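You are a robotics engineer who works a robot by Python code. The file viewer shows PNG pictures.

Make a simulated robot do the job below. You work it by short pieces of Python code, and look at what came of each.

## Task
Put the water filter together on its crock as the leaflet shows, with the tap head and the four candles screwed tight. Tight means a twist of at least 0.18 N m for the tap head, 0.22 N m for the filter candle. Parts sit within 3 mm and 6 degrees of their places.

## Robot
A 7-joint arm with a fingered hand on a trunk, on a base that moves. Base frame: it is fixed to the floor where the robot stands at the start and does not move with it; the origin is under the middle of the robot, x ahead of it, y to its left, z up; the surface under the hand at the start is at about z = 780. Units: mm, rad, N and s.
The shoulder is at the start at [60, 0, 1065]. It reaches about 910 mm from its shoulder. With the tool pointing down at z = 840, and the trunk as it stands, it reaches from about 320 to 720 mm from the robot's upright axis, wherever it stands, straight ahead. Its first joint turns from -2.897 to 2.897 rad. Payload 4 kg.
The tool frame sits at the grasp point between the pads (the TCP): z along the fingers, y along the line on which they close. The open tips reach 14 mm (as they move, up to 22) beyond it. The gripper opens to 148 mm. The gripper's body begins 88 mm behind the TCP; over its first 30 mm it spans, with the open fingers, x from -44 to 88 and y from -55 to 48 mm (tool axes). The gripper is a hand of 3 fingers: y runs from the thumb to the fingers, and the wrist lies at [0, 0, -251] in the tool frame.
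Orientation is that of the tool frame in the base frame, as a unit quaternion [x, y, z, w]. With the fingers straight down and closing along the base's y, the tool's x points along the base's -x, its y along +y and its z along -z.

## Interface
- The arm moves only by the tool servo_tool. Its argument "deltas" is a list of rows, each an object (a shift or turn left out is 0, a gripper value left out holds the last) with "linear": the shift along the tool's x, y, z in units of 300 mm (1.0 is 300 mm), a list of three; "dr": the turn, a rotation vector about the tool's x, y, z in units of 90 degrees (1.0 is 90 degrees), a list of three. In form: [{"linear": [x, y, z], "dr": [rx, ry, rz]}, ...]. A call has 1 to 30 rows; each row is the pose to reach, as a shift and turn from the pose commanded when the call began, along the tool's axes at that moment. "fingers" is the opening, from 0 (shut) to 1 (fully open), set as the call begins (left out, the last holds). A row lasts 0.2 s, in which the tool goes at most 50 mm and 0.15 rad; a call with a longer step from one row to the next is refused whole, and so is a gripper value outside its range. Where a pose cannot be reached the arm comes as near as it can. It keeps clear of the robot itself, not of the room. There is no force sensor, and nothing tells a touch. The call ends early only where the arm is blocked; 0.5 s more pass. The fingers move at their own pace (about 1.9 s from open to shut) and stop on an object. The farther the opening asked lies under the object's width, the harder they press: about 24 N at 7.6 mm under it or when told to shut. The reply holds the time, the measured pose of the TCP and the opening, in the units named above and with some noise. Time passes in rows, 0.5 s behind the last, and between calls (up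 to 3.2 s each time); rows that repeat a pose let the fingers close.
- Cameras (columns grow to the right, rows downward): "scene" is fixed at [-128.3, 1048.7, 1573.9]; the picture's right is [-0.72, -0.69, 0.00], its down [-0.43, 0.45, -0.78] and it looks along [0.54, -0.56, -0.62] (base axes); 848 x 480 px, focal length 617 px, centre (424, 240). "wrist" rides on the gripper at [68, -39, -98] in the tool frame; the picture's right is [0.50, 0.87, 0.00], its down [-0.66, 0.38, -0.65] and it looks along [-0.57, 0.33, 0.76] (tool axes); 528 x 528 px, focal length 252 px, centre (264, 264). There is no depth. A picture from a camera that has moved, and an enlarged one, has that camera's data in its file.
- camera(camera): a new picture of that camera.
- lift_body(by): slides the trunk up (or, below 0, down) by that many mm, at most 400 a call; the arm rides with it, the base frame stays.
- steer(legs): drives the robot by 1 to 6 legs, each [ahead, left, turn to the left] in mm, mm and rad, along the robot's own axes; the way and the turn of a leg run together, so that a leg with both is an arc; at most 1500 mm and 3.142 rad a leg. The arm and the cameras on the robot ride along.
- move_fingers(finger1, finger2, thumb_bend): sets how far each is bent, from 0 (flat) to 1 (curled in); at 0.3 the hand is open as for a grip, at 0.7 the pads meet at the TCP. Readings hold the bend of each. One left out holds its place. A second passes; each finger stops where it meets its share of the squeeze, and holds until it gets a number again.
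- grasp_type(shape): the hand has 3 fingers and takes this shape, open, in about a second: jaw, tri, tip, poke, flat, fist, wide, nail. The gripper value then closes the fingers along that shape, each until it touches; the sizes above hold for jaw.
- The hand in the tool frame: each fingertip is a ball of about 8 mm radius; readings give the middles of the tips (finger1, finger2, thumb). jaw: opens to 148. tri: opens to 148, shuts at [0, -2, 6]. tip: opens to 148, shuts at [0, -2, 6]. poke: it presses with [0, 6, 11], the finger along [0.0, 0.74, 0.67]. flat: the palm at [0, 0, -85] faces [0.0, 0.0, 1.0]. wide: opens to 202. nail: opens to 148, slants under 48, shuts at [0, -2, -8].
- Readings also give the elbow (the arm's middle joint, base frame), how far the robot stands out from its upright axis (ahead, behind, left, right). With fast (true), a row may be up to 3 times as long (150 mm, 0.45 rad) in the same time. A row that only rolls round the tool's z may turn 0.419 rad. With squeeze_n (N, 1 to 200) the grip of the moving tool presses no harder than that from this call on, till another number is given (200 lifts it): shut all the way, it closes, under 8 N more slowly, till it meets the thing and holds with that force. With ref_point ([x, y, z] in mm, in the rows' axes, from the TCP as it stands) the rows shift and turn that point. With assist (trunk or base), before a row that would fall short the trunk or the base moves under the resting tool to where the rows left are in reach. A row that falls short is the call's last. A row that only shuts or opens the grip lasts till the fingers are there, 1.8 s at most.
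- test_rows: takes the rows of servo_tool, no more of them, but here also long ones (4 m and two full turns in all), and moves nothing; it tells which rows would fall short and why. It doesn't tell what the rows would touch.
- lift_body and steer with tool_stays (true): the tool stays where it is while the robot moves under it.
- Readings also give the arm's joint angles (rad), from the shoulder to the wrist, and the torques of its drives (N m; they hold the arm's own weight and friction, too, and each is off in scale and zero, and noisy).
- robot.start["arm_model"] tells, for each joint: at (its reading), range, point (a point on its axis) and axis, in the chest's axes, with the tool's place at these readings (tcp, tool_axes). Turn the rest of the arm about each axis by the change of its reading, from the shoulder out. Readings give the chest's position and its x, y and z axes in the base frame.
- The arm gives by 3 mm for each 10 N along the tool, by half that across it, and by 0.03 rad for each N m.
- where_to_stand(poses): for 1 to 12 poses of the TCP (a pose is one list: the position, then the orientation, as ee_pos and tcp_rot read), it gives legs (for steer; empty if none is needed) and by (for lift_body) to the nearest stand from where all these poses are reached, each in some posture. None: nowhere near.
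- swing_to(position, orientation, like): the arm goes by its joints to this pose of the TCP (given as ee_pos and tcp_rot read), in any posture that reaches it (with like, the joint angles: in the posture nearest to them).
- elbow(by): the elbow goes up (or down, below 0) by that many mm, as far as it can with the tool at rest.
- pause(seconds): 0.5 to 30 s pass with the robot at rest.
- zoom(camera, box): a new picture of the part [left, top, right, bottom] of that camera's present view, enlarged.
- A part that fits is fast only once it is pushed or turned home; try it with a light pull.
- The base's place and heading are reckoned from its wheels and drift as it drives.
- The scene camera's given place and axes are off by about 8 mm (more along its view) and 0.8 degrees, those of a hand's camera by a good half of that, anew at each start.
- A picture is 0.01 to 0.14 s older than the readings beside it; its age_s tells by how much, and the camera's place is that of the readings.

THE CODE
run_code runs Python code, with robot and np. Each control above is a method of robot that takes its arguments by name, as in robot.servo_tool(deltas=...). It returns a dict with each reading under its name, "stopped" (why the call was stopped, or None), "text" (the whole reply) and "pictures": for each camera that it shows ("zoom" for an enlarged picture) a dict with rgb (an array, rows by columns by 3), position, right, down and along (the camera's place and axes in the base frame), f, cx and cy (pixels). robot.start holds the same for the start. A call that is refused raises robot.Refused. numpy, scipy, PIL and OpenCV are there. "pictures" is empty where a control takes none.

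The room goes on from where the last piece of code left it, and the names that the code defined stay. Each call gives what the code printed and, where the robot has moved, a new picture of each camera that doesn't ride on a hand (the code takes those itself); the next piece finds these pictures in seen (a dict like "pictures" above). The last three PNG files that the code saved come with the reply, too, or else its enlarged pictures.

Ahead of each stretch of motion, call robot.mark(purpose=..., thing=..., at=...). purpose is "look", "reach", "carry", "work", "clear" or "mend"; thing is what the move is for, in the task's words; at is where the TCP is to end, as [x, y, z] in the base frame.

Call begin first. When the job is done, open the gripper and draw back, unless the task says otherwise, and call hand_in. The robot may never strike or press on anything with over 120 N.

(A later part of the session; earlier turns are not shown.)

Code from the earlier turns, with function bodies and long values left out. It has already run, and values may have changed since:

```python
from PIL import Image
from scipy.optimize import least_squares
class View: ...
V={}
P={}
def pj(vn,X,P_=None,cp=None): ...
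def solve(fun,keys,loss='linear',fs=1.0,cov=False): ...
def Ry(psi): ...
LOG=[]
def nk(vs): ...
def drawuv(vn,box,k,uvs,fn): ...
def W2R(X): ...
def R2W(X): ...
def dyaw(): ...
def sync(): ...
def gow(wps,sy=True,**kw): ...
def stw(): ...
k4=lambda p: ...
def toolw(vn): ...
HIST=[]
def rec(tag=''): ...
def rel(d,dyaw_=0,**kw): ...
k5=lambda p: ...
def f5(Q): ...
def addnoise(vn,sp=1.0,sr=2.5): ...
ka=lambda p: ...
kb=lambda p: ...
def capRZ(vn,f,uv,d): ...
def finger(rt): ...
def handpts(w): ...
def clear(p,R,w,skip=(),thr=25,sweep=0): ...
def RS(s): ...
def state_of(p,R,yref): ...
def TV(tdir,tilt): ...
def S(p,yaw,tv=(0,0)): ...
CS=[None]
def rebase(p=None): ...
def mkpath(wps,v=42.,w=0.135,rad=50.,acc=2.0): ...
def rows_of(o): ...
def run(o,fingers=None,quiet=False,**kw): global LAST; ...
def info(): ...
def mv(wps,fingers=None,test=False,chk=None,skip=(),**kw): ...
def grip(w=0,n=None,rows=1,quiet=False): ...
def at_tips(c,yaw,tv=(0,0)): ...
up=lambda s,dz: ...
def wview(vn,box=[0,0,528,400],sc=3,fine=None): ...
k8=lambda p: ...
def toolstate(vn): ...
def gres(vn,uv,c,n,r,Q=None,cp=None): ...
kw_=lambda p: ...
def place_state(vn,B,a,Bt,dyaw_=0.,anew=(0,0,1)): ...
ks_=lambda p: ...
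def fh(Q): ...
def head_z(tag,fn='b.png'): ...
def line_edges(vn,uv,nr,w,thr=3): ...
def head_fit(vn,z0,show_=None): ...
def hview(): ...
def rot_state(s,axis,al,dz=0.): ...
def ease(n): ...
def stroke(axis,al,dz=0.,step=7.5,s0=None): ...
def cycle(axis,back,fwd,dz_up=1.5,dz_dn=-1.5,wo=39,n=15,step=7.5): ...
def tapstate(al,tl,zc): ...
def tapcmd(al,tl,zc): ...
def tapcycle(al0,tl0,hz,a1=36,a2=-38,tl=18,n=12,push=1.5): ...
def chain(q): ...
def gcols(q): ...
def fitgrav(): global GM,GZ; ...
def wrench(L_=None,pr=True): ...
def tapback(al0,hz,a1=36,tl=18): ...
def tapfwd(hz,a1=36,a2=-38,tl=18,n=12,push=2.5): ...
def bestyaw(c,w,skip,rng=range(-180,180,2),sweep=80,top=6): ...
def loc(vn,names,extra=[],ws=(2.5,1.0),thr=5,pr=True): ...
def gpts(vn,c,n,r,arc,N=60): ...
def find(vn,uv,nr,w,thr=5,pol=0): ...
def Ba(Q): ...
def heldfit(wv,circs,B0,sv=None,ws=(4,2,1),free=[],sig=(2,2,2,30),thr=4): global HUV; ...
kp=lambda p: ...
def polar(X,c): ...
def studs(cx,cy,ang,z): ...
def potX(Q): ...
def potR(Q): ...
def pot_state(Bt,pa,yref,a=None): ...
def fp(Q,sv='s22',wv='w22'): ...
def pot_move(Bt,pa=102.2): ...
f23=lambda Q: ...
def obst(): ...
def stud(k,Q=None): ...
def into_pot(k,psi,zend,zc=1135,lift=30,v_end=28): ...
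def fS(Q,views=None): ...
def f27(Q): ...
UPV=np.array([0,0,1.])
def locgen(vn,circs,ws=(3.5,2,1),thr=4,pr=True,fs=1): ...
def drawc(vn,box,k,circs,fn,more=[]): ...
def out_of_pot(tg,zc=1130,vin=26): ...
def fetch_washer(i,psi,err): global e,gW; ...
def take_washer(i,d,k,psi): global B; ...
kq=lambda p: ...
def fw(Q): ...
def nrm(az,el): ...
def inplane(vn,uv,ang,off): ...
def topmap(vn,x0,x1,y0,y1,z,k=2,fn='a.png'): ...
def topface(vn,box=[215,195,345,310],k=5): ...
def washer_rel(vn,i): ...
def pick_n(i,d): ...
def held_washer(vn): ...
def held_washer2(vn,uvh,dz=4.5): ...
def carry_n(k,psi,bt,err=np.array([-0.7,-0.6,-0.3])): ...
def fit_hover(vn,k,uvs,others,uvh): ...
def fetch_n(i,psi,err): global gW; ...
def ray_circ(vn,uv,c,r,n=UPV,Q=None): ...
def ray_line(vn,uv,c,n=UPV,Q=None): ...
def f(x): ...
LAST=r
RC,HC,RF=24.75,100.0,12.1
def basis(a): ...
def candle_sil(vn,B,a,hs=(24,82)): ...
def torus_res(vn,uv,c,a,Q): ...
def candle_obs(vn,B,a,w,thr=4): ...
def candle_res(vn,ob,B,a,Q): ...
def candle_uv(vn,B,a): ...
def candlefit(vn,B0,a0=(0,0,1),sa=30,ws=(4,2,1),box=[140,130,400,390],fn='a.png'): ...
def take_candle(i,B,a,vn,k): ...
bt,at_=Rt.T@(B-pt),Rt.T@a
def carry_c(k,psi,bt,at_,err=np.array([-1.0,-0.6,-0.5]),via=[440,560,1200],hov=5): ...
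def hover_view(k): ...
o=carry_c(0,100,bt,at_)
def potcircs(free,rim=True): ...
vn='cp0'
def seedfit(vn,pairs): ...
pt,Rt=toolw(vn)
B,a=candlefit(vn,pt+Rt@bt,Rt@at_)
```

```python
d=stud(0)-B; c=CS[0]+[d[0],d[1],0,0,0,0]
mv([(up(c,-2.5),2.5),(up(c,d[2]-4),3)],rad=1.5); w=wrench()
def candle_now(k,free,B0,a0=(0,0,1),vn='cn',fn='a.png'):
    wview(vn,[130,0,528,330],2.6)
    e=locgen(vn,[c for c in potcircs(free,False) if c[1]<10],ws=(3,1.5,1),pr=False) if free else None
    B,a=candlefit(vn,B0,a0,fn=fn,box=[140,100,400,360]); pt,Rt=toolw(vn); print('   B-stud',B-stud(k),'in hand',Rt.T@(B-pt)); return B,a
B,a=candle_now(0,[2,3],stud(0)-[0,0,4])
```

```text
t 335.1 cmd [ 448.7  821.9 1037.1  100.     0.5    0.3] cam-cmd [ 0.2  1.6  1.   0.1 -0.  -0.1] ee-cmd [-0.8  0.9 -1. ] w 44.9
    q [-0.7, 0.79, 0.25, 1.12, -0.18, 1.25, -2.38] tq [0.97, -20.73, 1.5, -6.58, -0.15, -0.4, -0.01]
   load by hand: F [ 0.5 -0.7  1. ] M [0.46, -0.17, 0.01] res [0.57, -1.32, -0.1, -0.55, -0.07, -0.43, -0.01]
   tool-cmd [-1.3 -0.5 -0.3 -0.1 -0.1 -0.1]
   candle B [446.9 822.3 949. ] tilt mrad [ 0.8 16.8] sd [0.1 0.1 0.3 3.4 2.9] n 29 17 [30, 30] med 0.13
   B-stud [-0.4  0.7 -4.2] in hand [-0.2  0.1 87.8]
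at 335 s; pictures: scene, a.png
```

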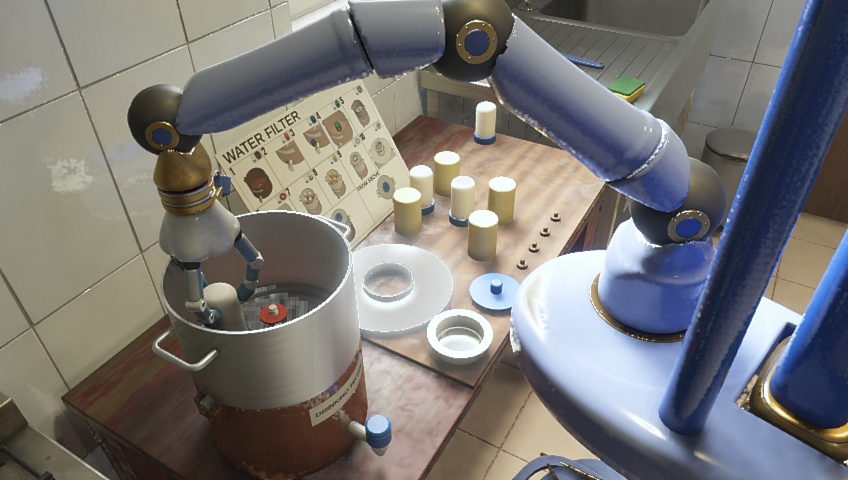

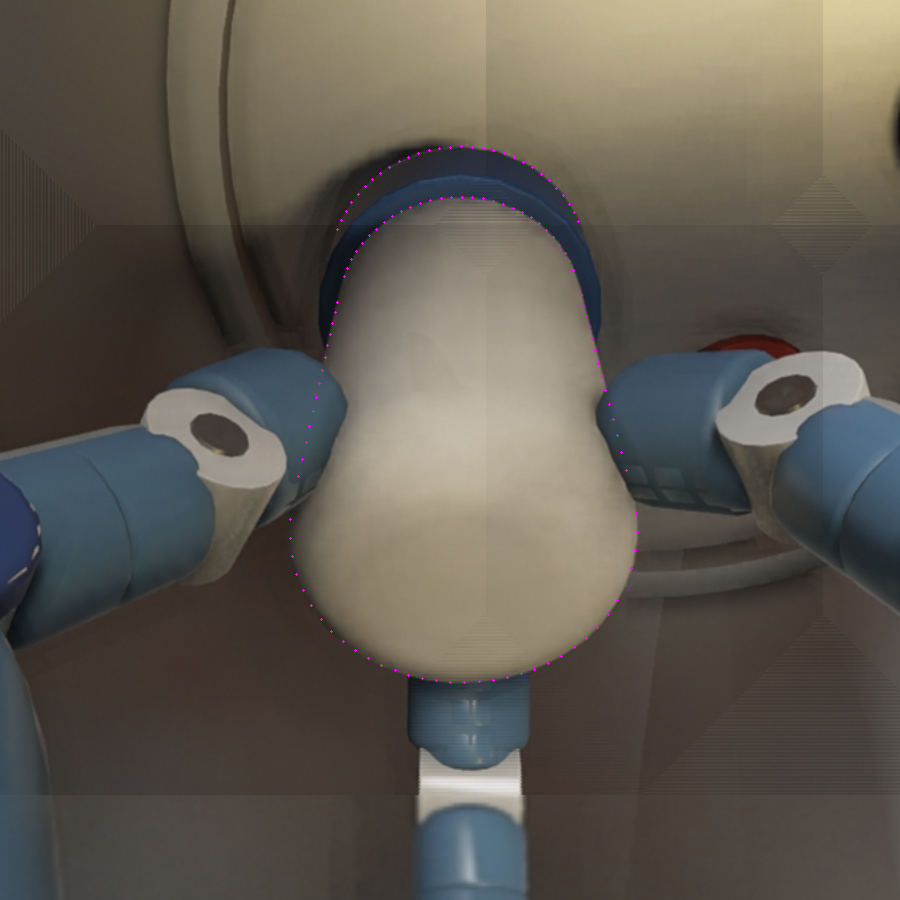

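```python
robot.mark(purpose='work',thing='filter candle',at=np.r_[stud(0)[:2],1035].round().tolist())
c=CS[0].copy()
o=np.array([c+[0,-0.5,-1.2,0,0,0],c+[0,-0.7,-2,-5,0,0],c+[0,-0.7,-2,-12,0,0],c+[0,-0.7,-2,-18,0,0],c+[0,-0.7,-2,-22,0,0]])
run(o); w=wrench(); print(LAST['fingertips'])
B,a=candle_now(0,[2,3],B,a)
```

```text
t 336.5 cmd [ 448.7  821.2 1035.1   78.     0.5    0.3] cam-cmd [ 0.2  0.9  0.4  0.1 -0.2  0.1] ee-cmd [-0.9  0.1 -0.3] w 43.4
    q [-0.76, 0.79, 0.14, 1.12, -0.1, 1.24, -2.04] tq [0.5, -20.34, 1.32, -7.02, -0.1, 0.15, -0.07]
   load by hand: F [0.9 0.8 2.5] M [-0.27, 0.31, 0.08] res [0.1, -0.84, 0.24, -0.95, -0.02, 0.11, -0.07]
[[23.7, 14.8, 5.3], [-24.6, 14.1, 4.9], [0.6, -29.4, 3.8]]
   tool-cmd [-0.5  0.6  0.2  0.3 -0.3  0.2]
   candle B [446.9 822.4 947.6] tilt mrad [28.7 10.3] sd [0.1 0.1 0.2 1.7 2.9] n 36 17 [29, 30] med 0.11
   B-stud [-0.4  0.9 -5.5] in hand [-0.2  0.6 87.7]
at 337 s; pictures: scene, a.png
```

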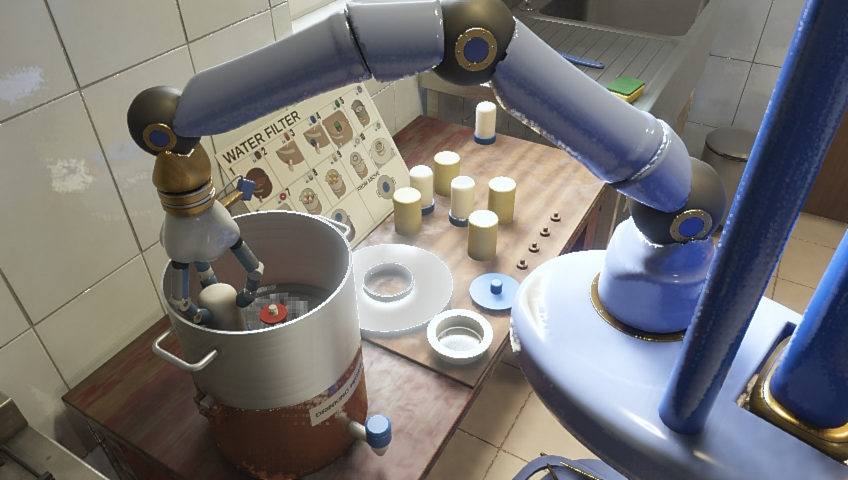

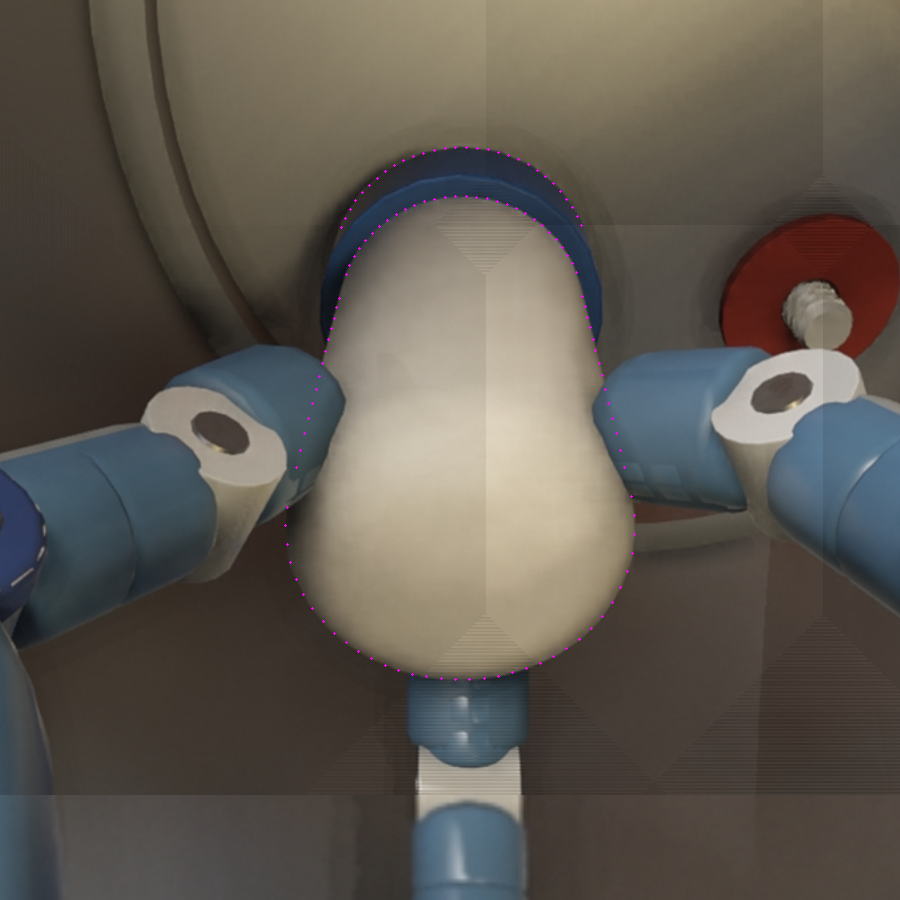

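```python
c=CS[0].copy()
o=np.array([c+[-0.8,-0.4,-1.5,-1,0,0],c+[-1.5,-0.8,-3,-3,0,0]])
run(o); w=wrench(); print(LAST['fingertips'])
B,a=candle_now(0,[2,3],B-[0,0,2],a)
```

```text
t 337.2 cmd [ 447.2  820.4 1032.1   75.     0.5    0.3] cam-cmd [ 0.1  1.9  0.7  0.3 -0.2  0.1] ee-cmd [1.1 1.1 0.8] w 44.2
    q [-0.76, 0.79, 0.13, 1.13, -0.09, 1.23, -2.0] tq [0.23, -19.57, 1.4, -5.33, -0.05, 0.37, 0.09]
   load by hand: F [-2.1 -1.5 -0.2] M [0.11, -0.32, -0.09] res [-0.17, -0.11, 0.36, 0.73, 0.03, 0.34, 0.09]
[[23.7, 14.8, 5.3], [-24.6, 14.1, 4.9], [0.6, -29.4, 3.8]]
   tool-cmd [-1.   0.6  0.9  0.6 -0.3  0.2]
   candle B [447.3 822.2 945.7] tilt mrad [-0.5  3.1] sd [0.1 0.1 0.2 1.7 3. ] n 35 16 [28, 30] med 0.1
   B-stud [-0.1  0.6 -7.5] in hand [-1.2 -1.5 87.3]
at 337 s; pictures: scene, a.png
```

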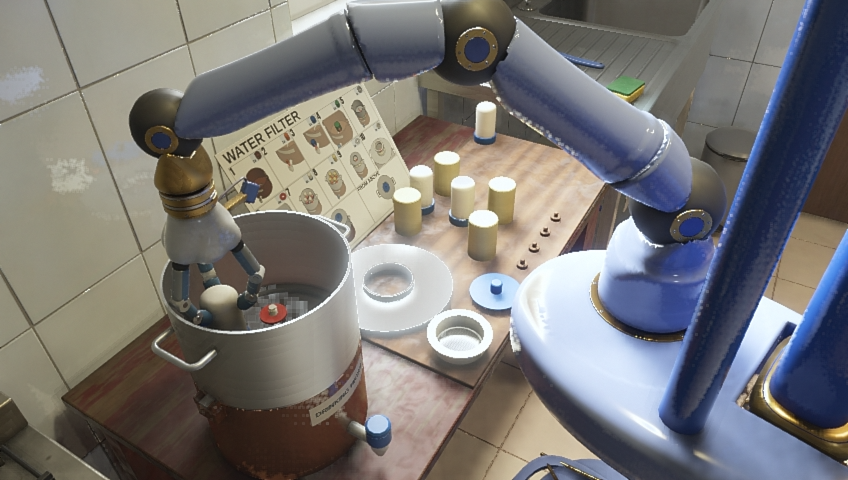

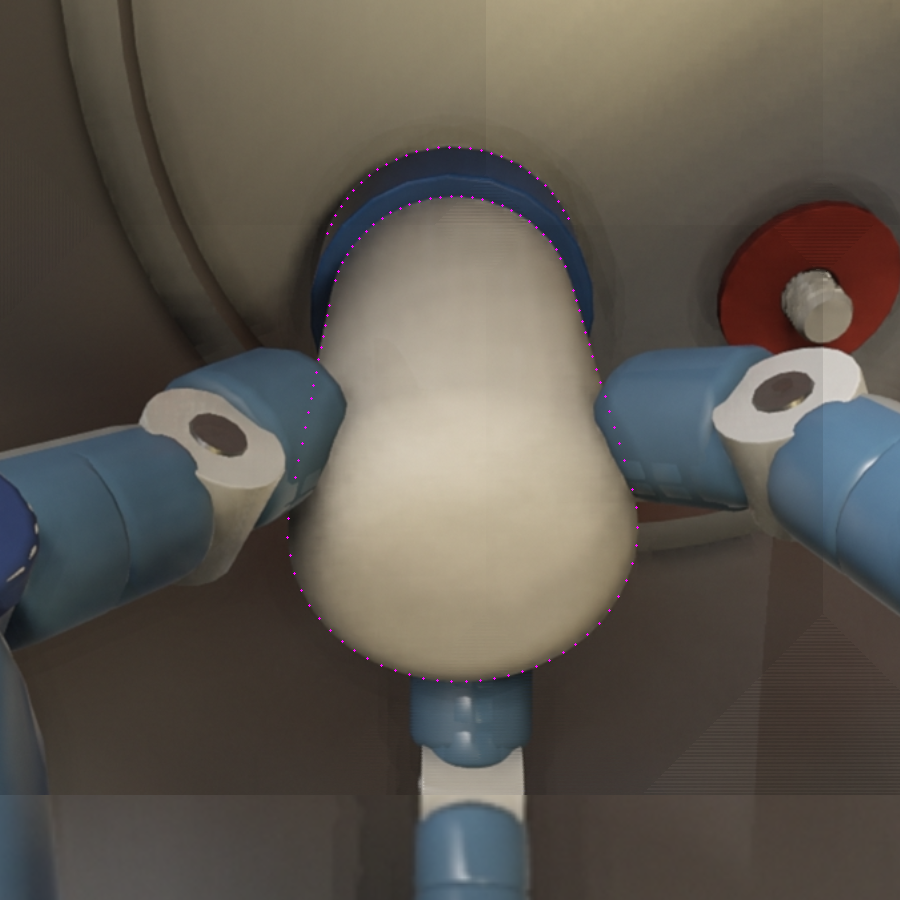

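```python
c=CS[0].copy(); ax=np.array([448.0,821.6]); top=B[2]+100
o=np.array([c,S([447.5,821,c[2]+5],81),S([*ax,c[2]+16],89),S([*ax,top+14],97),S([*ax,top+16],104)])
run(o,fingers=53,quiet=True)
o=np.array([S([*ax,top+16],110),S([*ax,top+15],114),S([*ax,top+11],115),S([*ax,top+7],115),S([*ax,top+4],115)])
run(o,fingers=25,squeeze_n=24); w=wrench(); print(LAST['fingertips'])
B,a=candle_now(0,[2,3],B,a)
V['sx']=View('scene',1); V['sx'].cover([160,220,290,340],6); Image.fromarray(V['sx'].render([160,220,290,340],7)).save('b.png')
```

```text
t 340.8 cmd [ 448.   821.6 1049.7  115.     0.     0. ] cam-cmd [ 0.   1.6  5.1  0.2  0.1 -0. ] ee-cmd [-0.8 -0.1  5.7] w 25.6
    q [-0.69, 0.79, 0.29, 1.08, -0.21, 1.3, -2.63] tq [0.79, -11.67, 1.05, -1.94, -0.15, 0.15, 0.01]
   load by hand: F [  0.3  -0.3 -12.9] M [-0.05, 0.09, -0.0] res [0.39, 7.68, -0.68, 4.1, -0.06, 0.11, 0.01]
[[16.9, 10.2, 4.3], [-13.8, 8.3, 3.1], [0.8, -19.6, 5.4]]
   tool-cmd [-1.8 -1.2  4.6  0.2 -0.1  0.1]
   candle B [447.5 821.6 945.1] tilt mrad [ 0.4 -1.2] sd [0.1 0.1 0.3 3.  2. ] n 12 26 [25, 30] med 0.09
   B-stud [ 0.1  0.1 -8. ] in hand [ -0.6  -1.8 109.1]
at 341 s; pictures: scene, a.png, b.png
```

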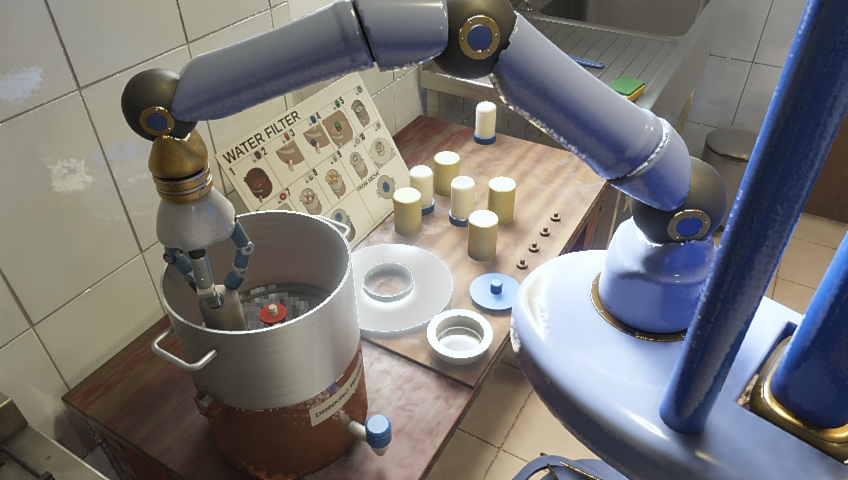

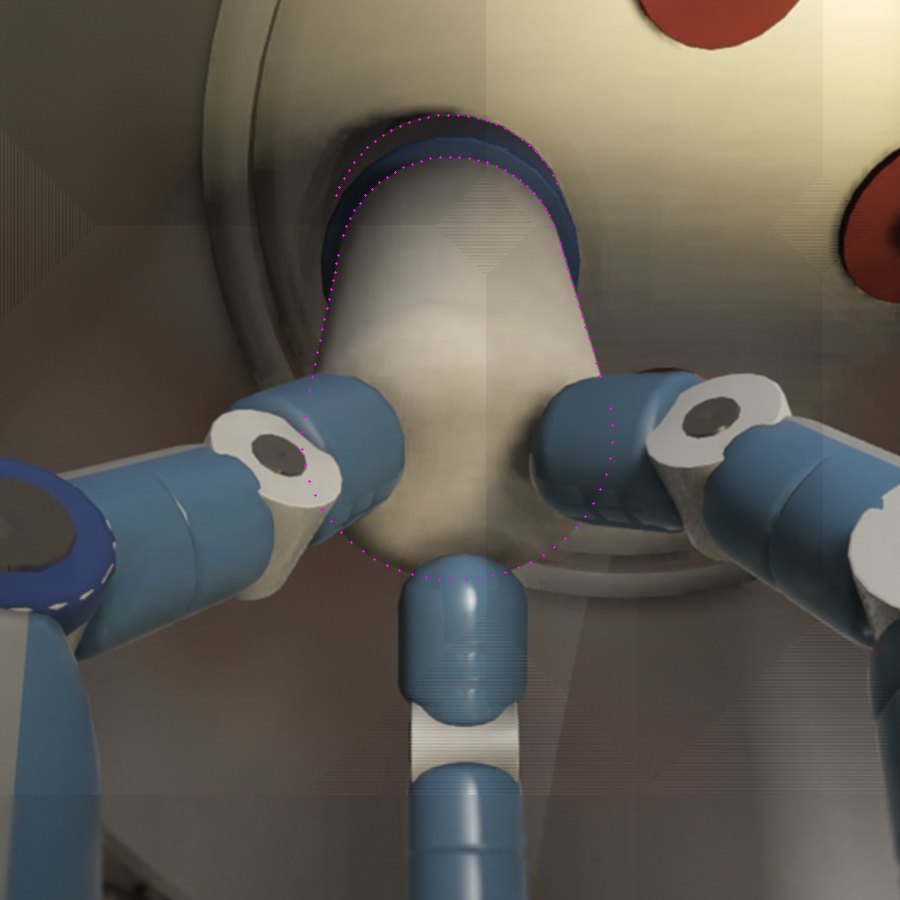

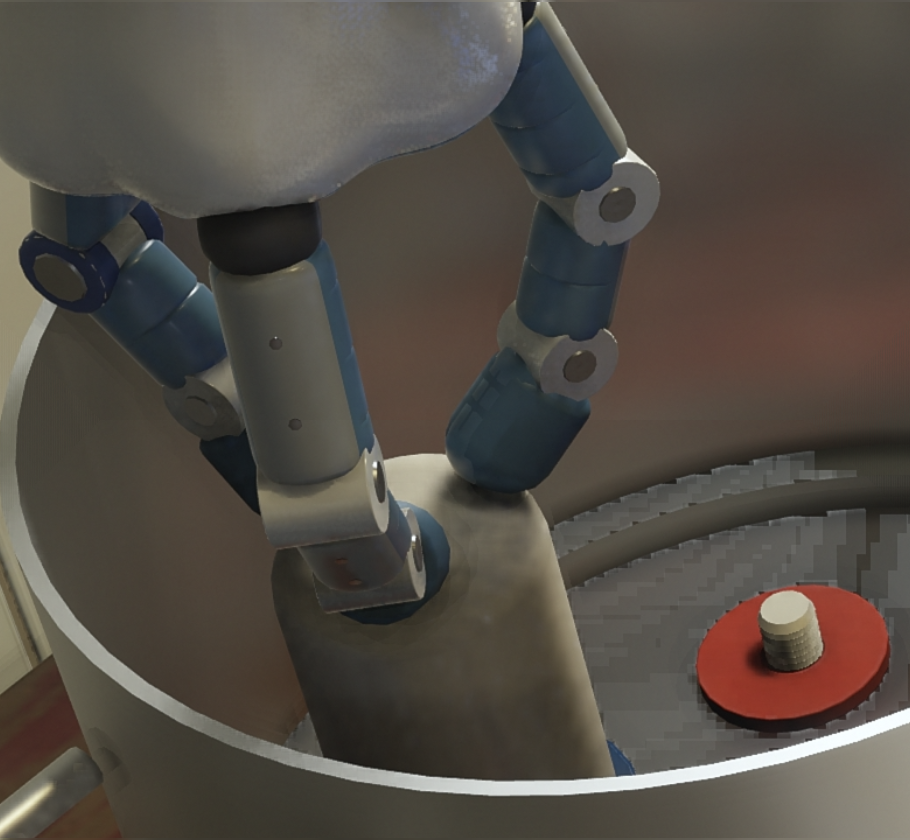

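```python
def roll_profile(al,step=23.3):
    n=int(np.ceil(abs(al)/step+1.0)); v=np.ones(n); v[0]=v[-1]=0.5
    return al*np.cumsum(v)/v.sum() if n>2 else al*np.linspace(0,1,n+1)[1:]
def roll(al,pre=(),post=(),quiet=False,step=23.3,**kw):
    """pre: z shifts before the roll, post: z shifts after it (world z, mm, from the present command); vertical tool"""
    global LAST
    z0=pre[-1] if len(pre) else 0.; prof=roll_profile(al,step)
    L_=[(z,0.) for z in pre]+[(z0,a_) for a_ in prof]+[(z,al) for z in post]
    rows=[{'linear':[0,0,float(-z/300)],'dr':[0,0,float(-a_/90)]} for z,a_ in L_]
    if 'fingers' in kw: kw['fingers']=kw['fingers']/148
    r=robot.servo_tool(deltas=rows,**kw); LAST=r; LOG.append({k:v for k,v in r.items() if k!='pictures'})
    CS[0]=CS[0]+[0,0,L_[-1][0],al,0,0]
    if r['stopped'] or 'short' in r['text']: print('STOPPED',r['text'])
    if not quiet: info()
    return r
print(rows_of([CS[0]+[0,0,-3,-20,0,0]]))
try:
    r=roll(-315); w=wrench(); print(LAST['fingertips'])
    wview('cn',[0,0,528,400],2.5); pt,Rt=toolw('cn')
    drawc('cn',[0,0,528,400],2,[c[:3] for c in potcircs([1,2,3])],'b.png',more=candle_uv('cn',stud(0)-[0,0,10],UPV))
except robot.Refused as e: print('refused',e)
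```

```text
[{'linear': [0.0, 0.0, 0.01], 'dr': [0.0, 0.0, 0.22222222222222215]}]
t 344.3 cmd [ 448.   821.6 1049.7 -200.     0.     0. ] cam-cmd [-0.7  1.7  2.8  0.3  0.  -0.1] ee-cmd [-0.   0.7  1.9] w 25.5
    q [-1.23, 0.9, -0.82, 1.09, 0.62, 1.38, 2.43] tq [0.07, -14.33, -2.37, -3.74, -0.16, 0.21, 0.01]
   load by hand: F [ 0.9  1.7 -6.9] M [-0.6, 0.31, -0.01] res [-0.33, 4.95, 0.99, 1.45, -0.07, 0.18, 0.01]
[[19.0, 12.4, 6.1], [-20.4, 10.2, 7.2], [0.2, -20.0, 5.8]]
at 344 s; pictures: scene, b.png
```

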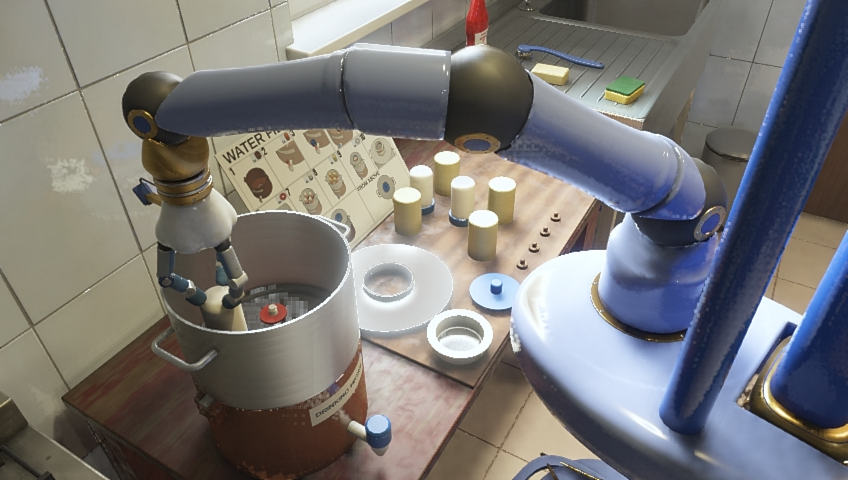

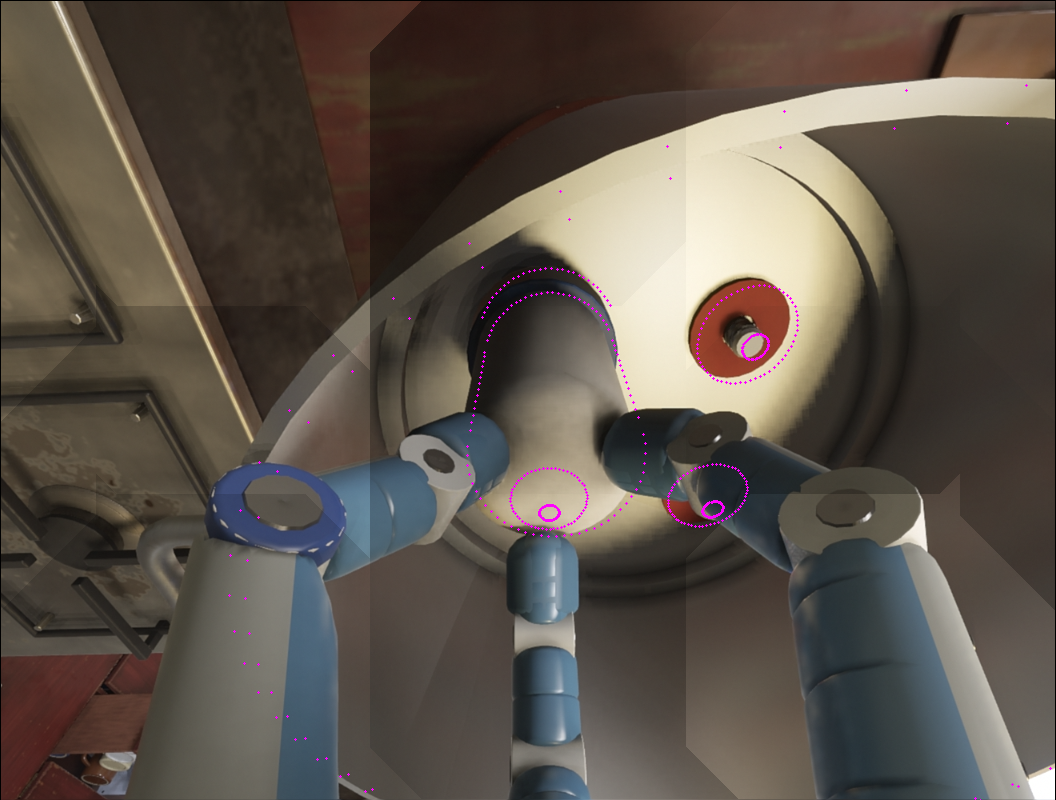

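```python
seedfit('cn',[(stud(3),(749/2,345/2))])
e=locgen('cn',[(stud(3),4.95,'all',0),([P['Qx'],P['Qy'],1081.5],114.5,(-0.9,0.9),0),([P['Qx'],P['Qy'],1081.5],117.6,(-0.9,0.9),0)],ws=(3,1.5,1))
B,a=candlefit('cn',stud(0)-[0,0,10],sa=3,box=[140,100,400,360]); print(B-stud(0))
roll(313,pre=[4,7],quiet=True)
r=roll(-313,pre=[-5,-9.5]); w=wrench(); print(LAST['fingertips'])
wview('cn2',[130,60,440,330],2.6)
```

```text
cn_x=-0.1±0.2, cn_y=-2.1±0.3, cn_z=-0.2±0.4, cn_rx=-2.1±1.2, cn_ry=1.4±0.9, cn_rz=0.7±2.3
    [(60, 0.07), (12, 0.28), (16, 0.24)]
   tool-cmd [-1.  -0.7  2.7  0.4 -0.1  0. ]
   candle B [447.6 822.1 944.2] tilt mrad [-2.1 -3.8] sd [0.1 0.1 0.3 2.8 1.9] n 22 23 [24, 23] med 0.13
[ 0.2  0.5 -8.9]
t 351.9 cmd [ 448.   821.6 1047.2 -200.     0.     0. ] cam-cmd [-0.7  0.1  5.6  0.2 -0.1 -0.2] ee-cmd [-1.5 -1.1  4.9] w 24.9
    q [-1.24, 0.9, -0.83, 1.09, 0.62, 1.38, 2.43] tq [-0.3, -12.73, -0.86, -2.65, 0.38, -0.18, 0.09]
   load by hand: F [  0.4   2.4 -12. ] M [-0.13, 0.12, -0.09] res [-0.7, 6.53, 2.56, 2.51, 0.47, -0.21, 0.09]
[[19.6, 10.4, 5.2], [-18.8, 10.0, 6.4], [-0.1, -20.3, 6.0]]
at 352 s; pictures: scene, a.png
```

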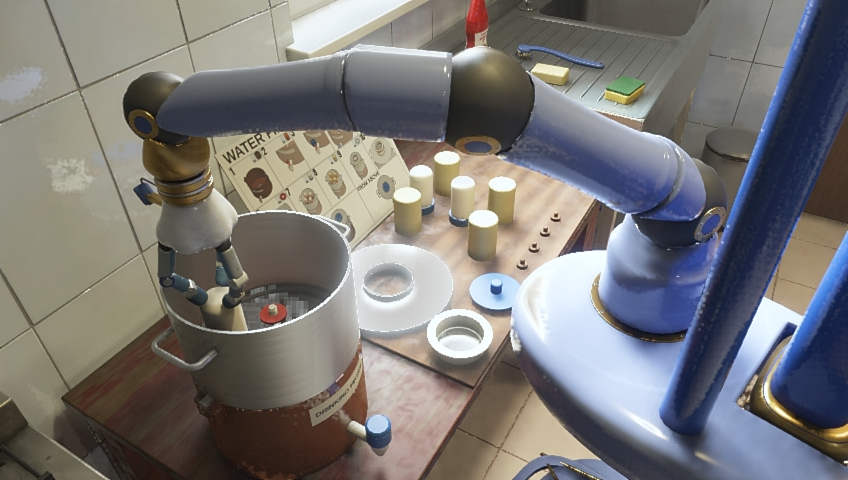

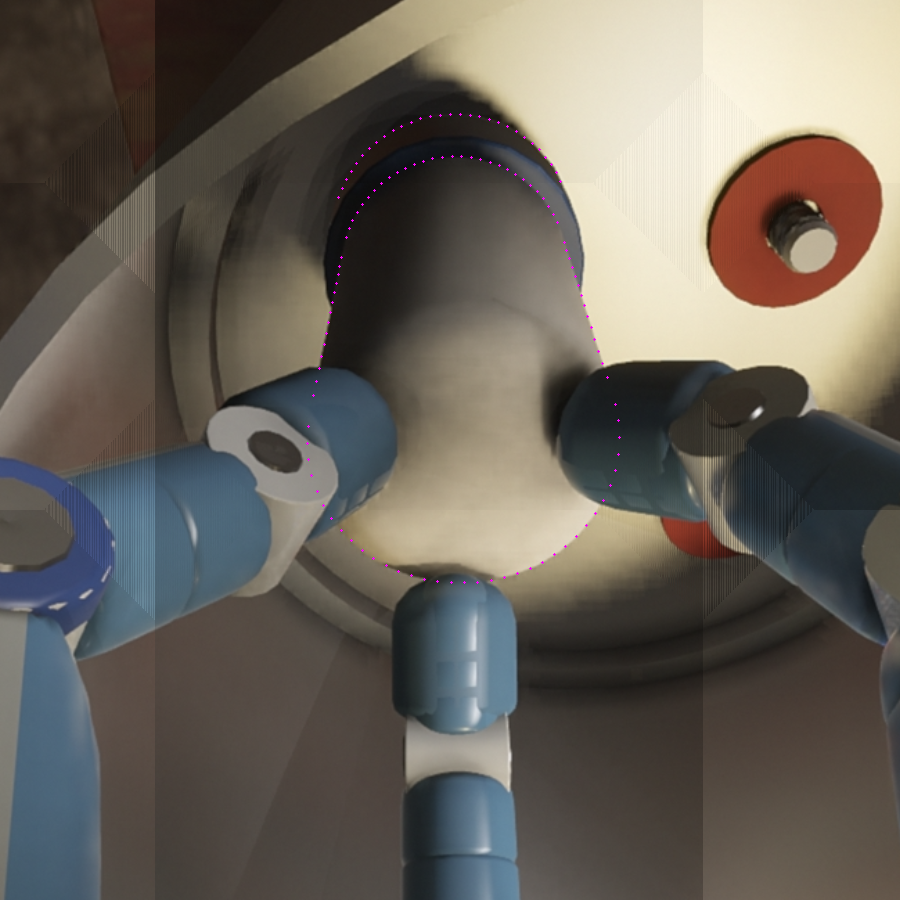

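```python
seedfit('cn2',[(stud(3),(749/2,345/2))])
e=locgen('cn2',[(stud(3),4.95,'all',0),([P['Qx'],P['Qy'],1081.5],114.5,(-0.9,0.9),0),([P['Qx'],P['Qy'],1081.5],117.6,(-0.9,0.9),0)],ws=(3,1.5,1))
B,a=candlefit('cn2',stud(0)-[0,0,10],sa=3,box=[140,100,400,360]); print(B-stud(0))
def fitcirc(vn,c,r_,ws=(3,1.5,1),arc='all',fixz=False):
    c=np.array(c,float)
    for w in ws:
        e=find(vn,*gpts(vn,c,UPV,r_,arc),w,4)
        if fixz: c[:2]=least_squares(lambda x:gres(vn,e,np.r_[x,c[2]],UPV,r_)/0.3,c[:2],loss='cauchy').x
        else: c=least_squares(lambda x:gres(vn,e,x,UPV,r_)/0.3,c,loss='cauchy').x
    return c,len(e),round(float(np.median(np.abs(gres(vn,e,c,UPV,r_)))),2)
for vn_,j in [('cp0',3),('cp0',2),('cn',3),('cn2',3)]:
    c,n_,m_=fitcirc(vn_,stud(j)-[0,0,12.5],19.8); print(vn_,j,c-stud(j),n_,m_)
for h in HIST[-6:]: print(h['cs'][2:4],h['s'][2].round(1),h['e'][2].round(1),h['tq'])
print([ (l['time_s'],l['joint torques'][6]) for l in LOG[-12:]])
```

```text
cn2_x=-0.5±0.2, cn2_y=-1.2±0.3, cn2_z=-0.7±0.3, cn2_rx=-0.7±1.1, cn2_ry=1.5±0.9, cn2_rz=0.2±2.3
    [(60, 0.07), (14, 0.16), (17, 0.22)]
   tool-cmd [-1.4 -1.2  5.   0.2 -0.1 -0.1]
   candle B [447.5 822.1 942.8] tilt mrad [-0.5 -2.4] sd [0.1 0.1 0.2 2.1 1.7] n 23 26 [25, 23] med 0.14
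[  0.2   0.5 -10.3]
cp0 3 [  0.4   0.2 -13.8] 60 0.1
cp0 2 [ -0.1   0.1 -12.9] 60 0.07
cn 3 [ 2.1  3.1 -8.5] 60 0.29
cn2 3 [ 2.   3.1 -8.6] 60 0.28
[1037.1  100. ] 1038.1 1036.1 [  1.  -20.7   1.5  -6.6  -0.1  -0.4  -0. ]
[1035.1   78. ] 1035.4 1034.8 [  0.5 -20.3   1.3  -7.   -0.1   0.1  -0.1]
[1032.1   75. ] 1032.8 1032.9 [  0.2 -19.6   1.4  -5.3  -0.1   0.4   0.1]
[1049.7  115. ] 1054.8 1055.4 [  0.8 -11.7   1.1  -1.9  -0.1   0.1   0. ]
[1049.7 -200. ] 1052.5 1051.6 [  0.1 -14.3  -2.4  -3.7  -0.2   0.2   0. ]
[1047.2 -200. ] 1052.8 1052.1 [ -0.3 -12.7  -0.9  -2.6   0.4  -0.2   0.1]
[(324.6, -0.02), (325.9, -0.01), (328.0, 0.04), (333.6, 0.05), (335.1, -0.01), (336.5, -0.07), (337.2, 0.09), (339.3, -0.04), (340.8, 0.01), (344.3, 0.01), (348.1, 0.06), (351.9, 0.09)]
at 352 s; pictures: a.png
```

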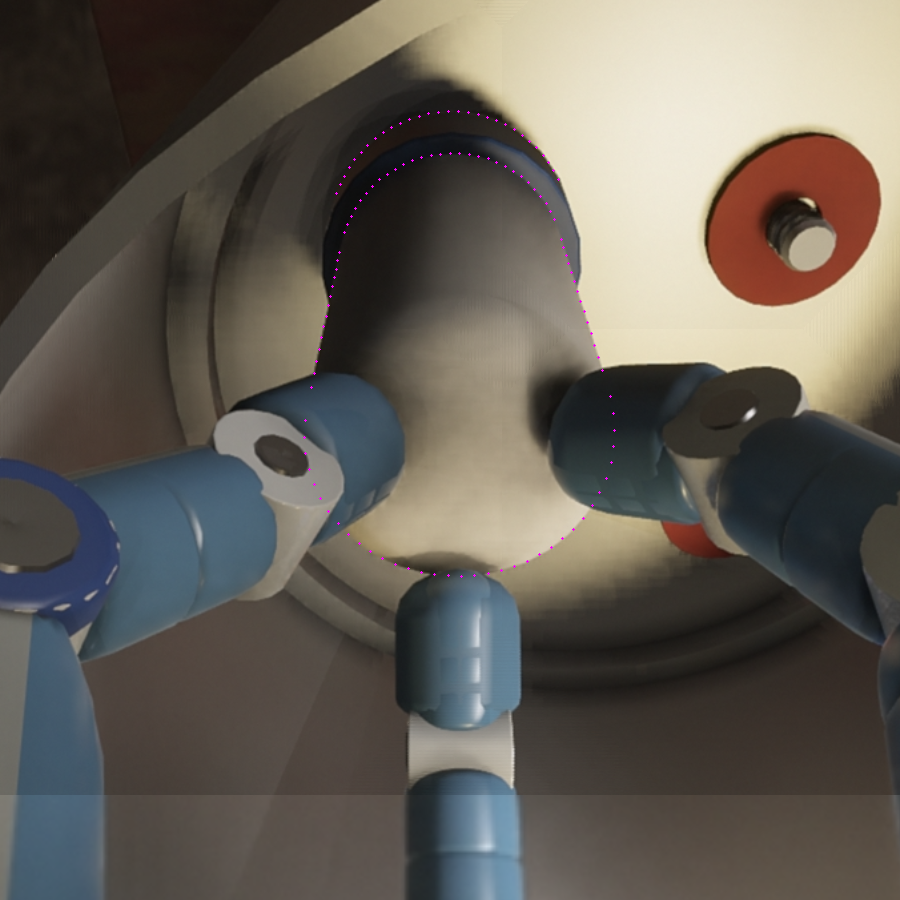

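```python
V['sx']=View('scene',1); V['sx'].cover([145,225,285,345],6); Image.fromarray(V['sx'].render([145,225,285,345],7)).save('b.png')
print(clear(toolw('cn2')[0],toolw('cn2')[1],26))
Image.fromarray(V['wp2c'].render([235,215,315,290],11)).save('a.png')
```

```text
[(4.9, 'pot', 'th1')]
at 352 s; pictures: b.png, a.png
```

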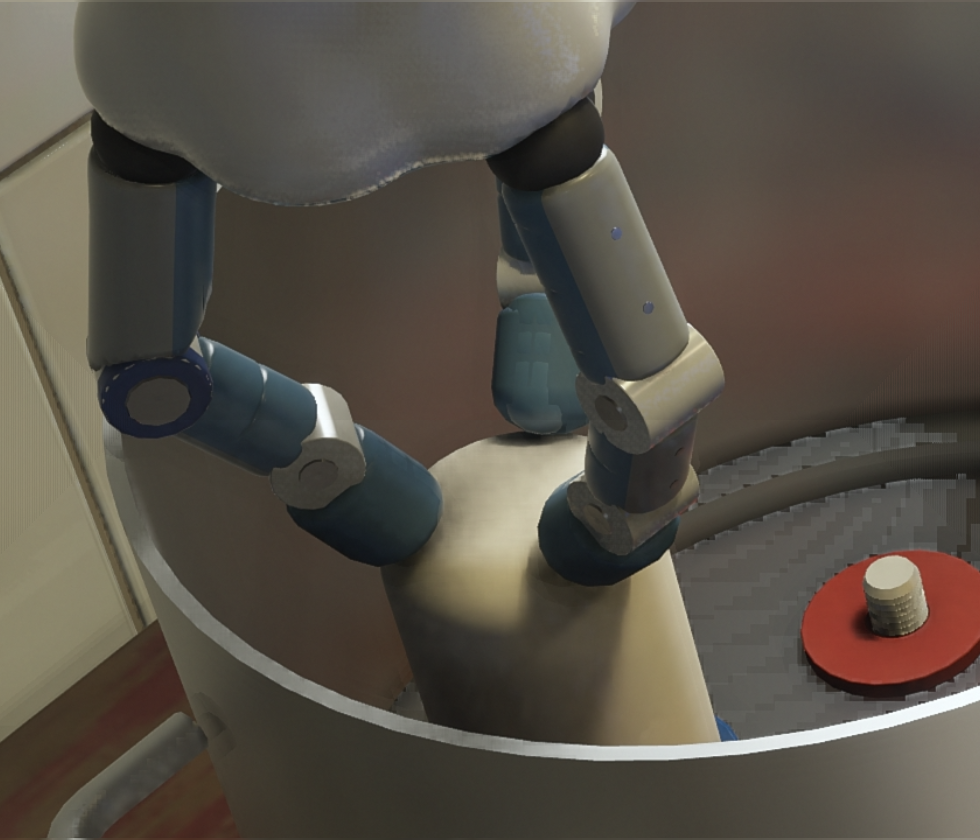

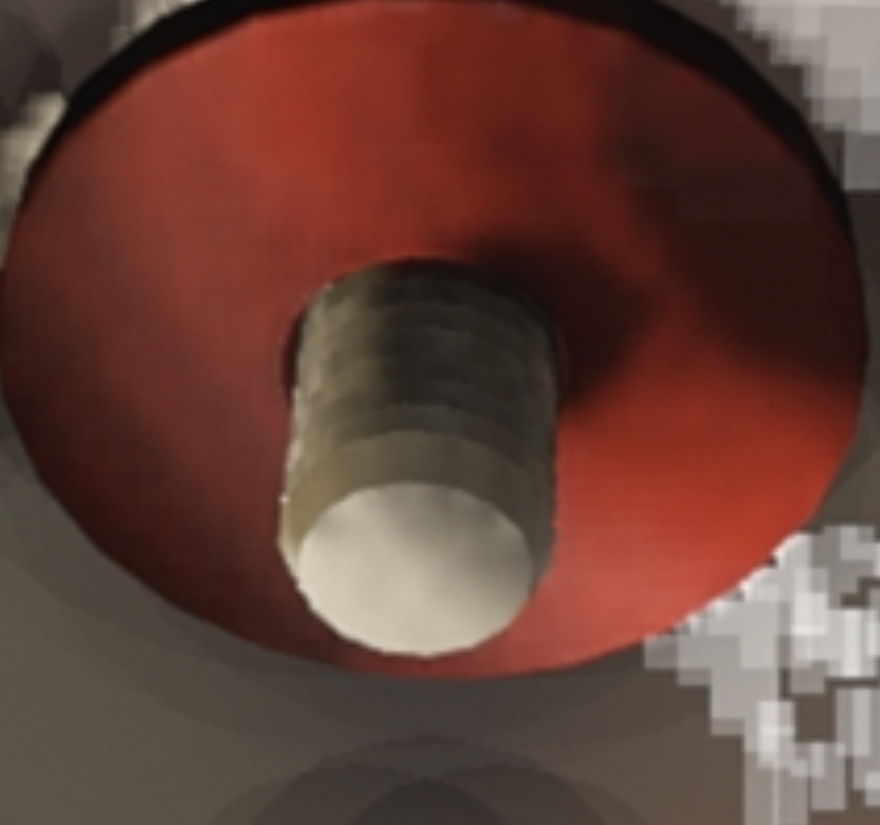

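```python
def depth(k,j,vn='cn',uv=None,d0=11):
    wview(vn,[130,40,450,330],2.6)
    if uv is not None: seedfit(vn,[(stud(j),uv)])
    e=locgen(vn,[(stud(j),4.95,'all',0),([P['Qx'],P['Qy'],1081.5],114.5,(-0.9,0.9),0),([P['Qx'],P['Qy'],1081.5],117.6,(-0.9,0.9),0)],ws=(3,1.5,1),pr=False)
    B,a=candlefit(vn,stud(k)-[0,0,d0],sa=3,box=[140,60,440,360]); print('   depth',B-stud(k)); return B
roll(313,pre=[4.5,8.5],quiet=True)
r=roll(-313,pre=[-5,-9.3]); w=wrench(); print(LAST['fingertips'])
B=depth(0,3,uv=(749/2,345/2))
```

```text
t 359.8 cmd [ 448.   821.6 1046.4 -200.     0.     0. ] cam-cmd [ 1.1  0.9  5.2  0.2 -0.1 -0.2] ee-cmd [-0.8 -1.6  2.7] w 23.8
    q [-1.24, 0.91, -0.83, 1.09, 0.63, 1.39, 2.43] tq [0.13, -13.59, -1.15, -3.6, 0.33, 0.1, 0.06]
   load by hand: F [ 1.8  3.4 -8.9] M [-0.53, 0.68, -0.06] res [-0.27, 5.69, 2.3, 1.54, 0.42, 0.07, 0.06]
[[17.6, 8.4, 5.6], [-18.0, 9.4, 6.0], [0.0, -20.1, 6.1]]
   tool-cmd [-0.5 -1.3  6.2  0.2 -0.3 -0.1]
   candle B [448.1 822.8 942.6] tilt mrad [-2.3 -2.2] sd [0.1 0.1 0.3 2.8 1.8] n 19 25 [25, 23] med 0.11
   depth [  0.7   1.2 -10.5]
at 360 s; pictures: scene, a.png
```

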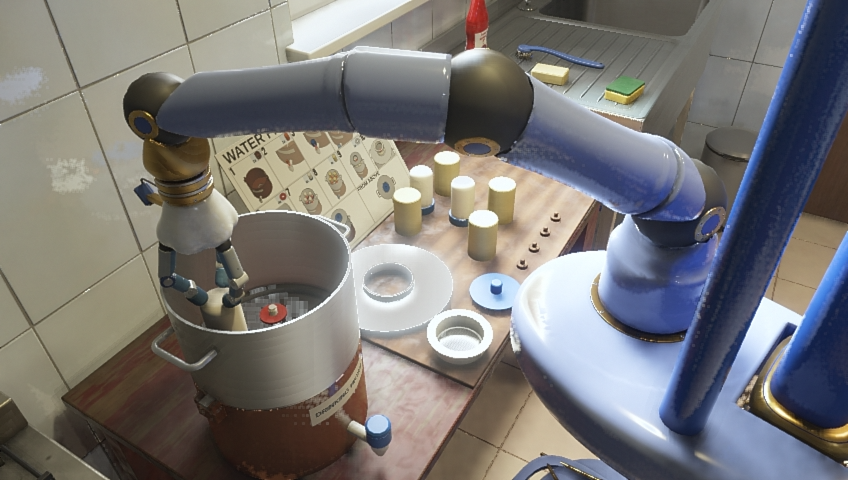

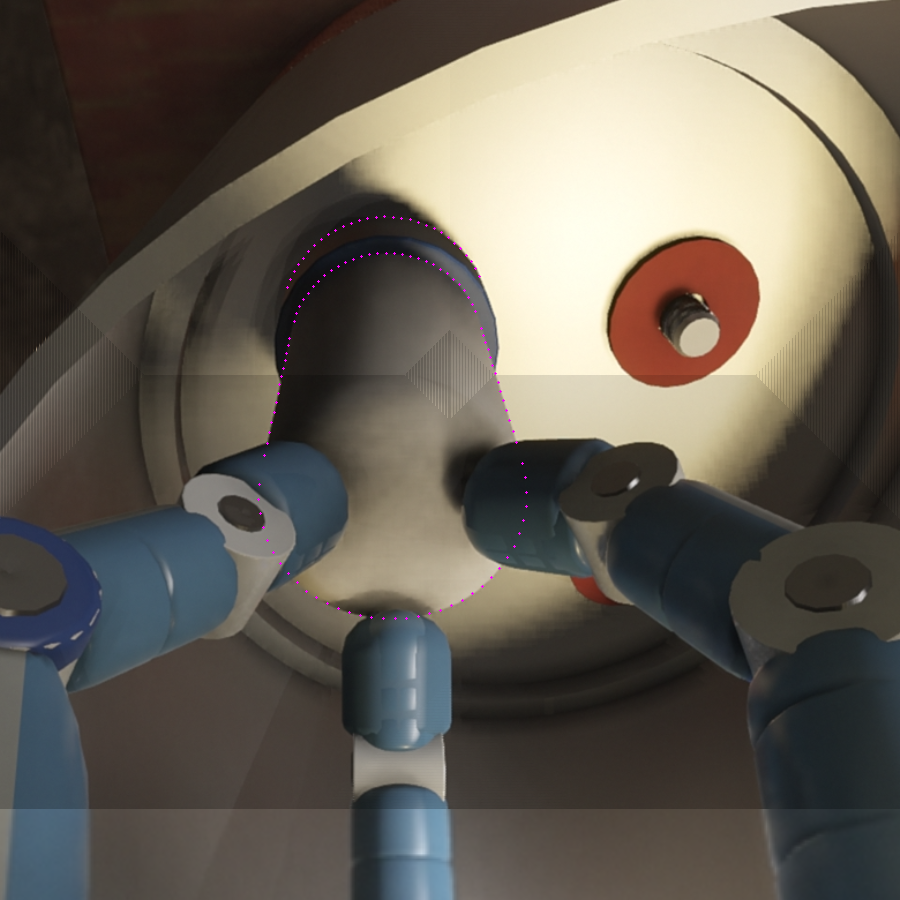

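```python
V['sx2']=View('scene',1); V['sx2'].cover([145,225,285,345],6)
box=[195,278,260,340]
Image.fromarray(np.concatenate([V['sx'].render(box,9),V['sx2'].render(box,9)],1)).save('b.png')
def scene_top(vn,k,d0=10.5,ws=(1.5,0.8)):
    d=d0
    for w in ws:
        (du,dn),_=candle_sil(vn,stud(k)-[0,0,d],UPV); e=find(vn,du,dn,w,4)
        s=least_squares(lambda x:torus_res(vn,e,stud(k)+[0,0,HC-RF-x[0]]+x[1]*np.array([.72,.69,0]),UPV,P)/0.1,[d,0],loss='cauchy'); d=s.x[0]
    print(vn,'depth',s.x.round(2).tolist(),len(e),np.median(np.abs(s.fun)).round(2)); return d
scene_top('sx',0); scene_top('sx2',0)
drawuv('sx2',box,12,[candle_sil('sx2',stud(0)-[0,0,11],UPV)[0][0]],'a.png')
```

```text
sx depth [11.21, 0.97] 16 0.45
sx2 depth [12.6, 0.83] 16 0.47
at 360 s; pictures: b.png, a.png
```

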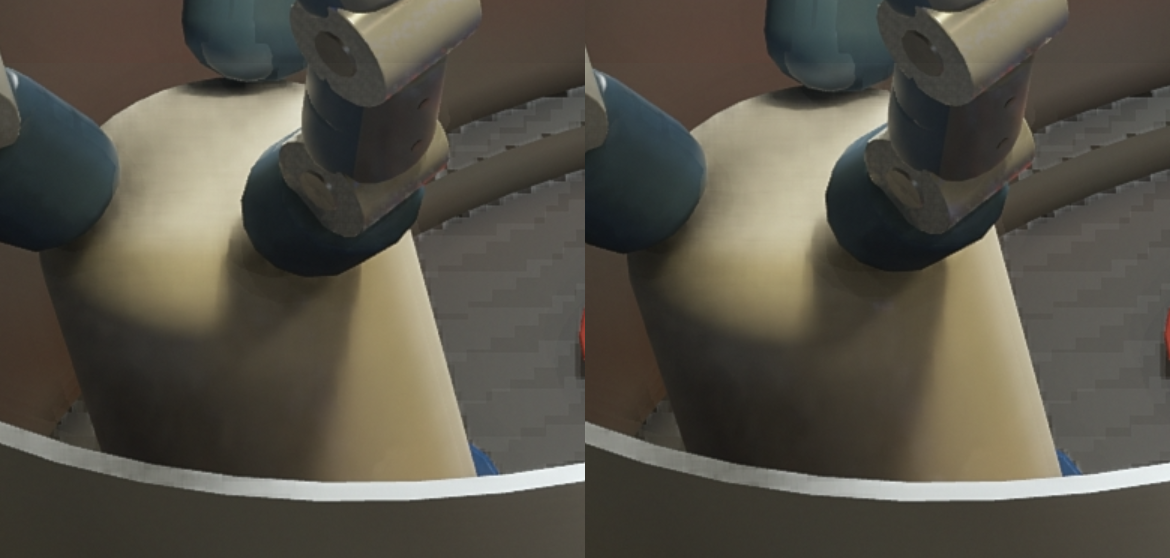

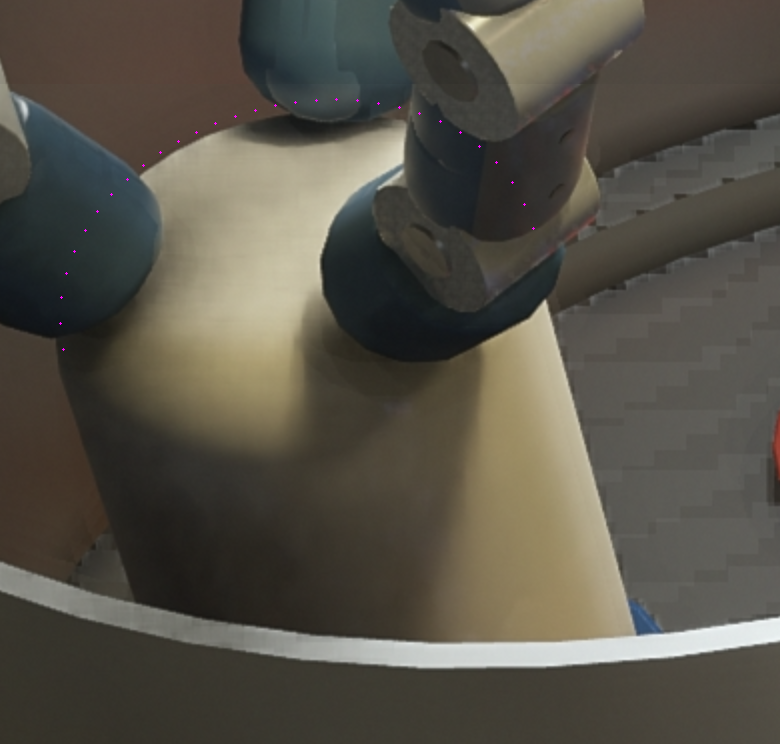

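```python
roll(313,pre=[4.5,9],quiet=True,fingers=16)
r=roll(-313,pre=[-5,-8.8]); w=wrench(); print(LAST['fingertips'])
V['sx3']=View('scene',1); V['sx3'].cover([145,225,285,345],6); scene_top('sx3',0,13.5)
Image.fromarray(np.concatenate([V['sx2'].render(box,9),V['sx3'].render(box,9)],1)).save('b.png')
```

```text
t 367.5 cmd [ 448.   821.6 1046.6 -200.     0.     0. ] cam-cmd [ 0.7  0.2  5.7  0.2  0.2 -0. ] ee-cmd [-0.1  0.4  6.1] w 16.0
    q [-1.25, 0.92, -0.86, 1.1, 0.66, 1.39, 2.41] tq [0.08, -13.88, -2.33, -2.75, -0.24, -0.05, 0.09]
   load by hand: F [-0.2  0.4 -9.3] M [-0.22, -0.21, -0.09] res [-0.32, 5.37, 1.24, 2.32, -0.15, -0.08, 0.09]
[[14.1, 7.8, 4.5], [-16.0, 7.7, 5.9], [0.3, -16.0, 6.0]]
sx3 depth [13.55, 0.94] 10 0.16
at 367 s; pictures: scene, b.png
```

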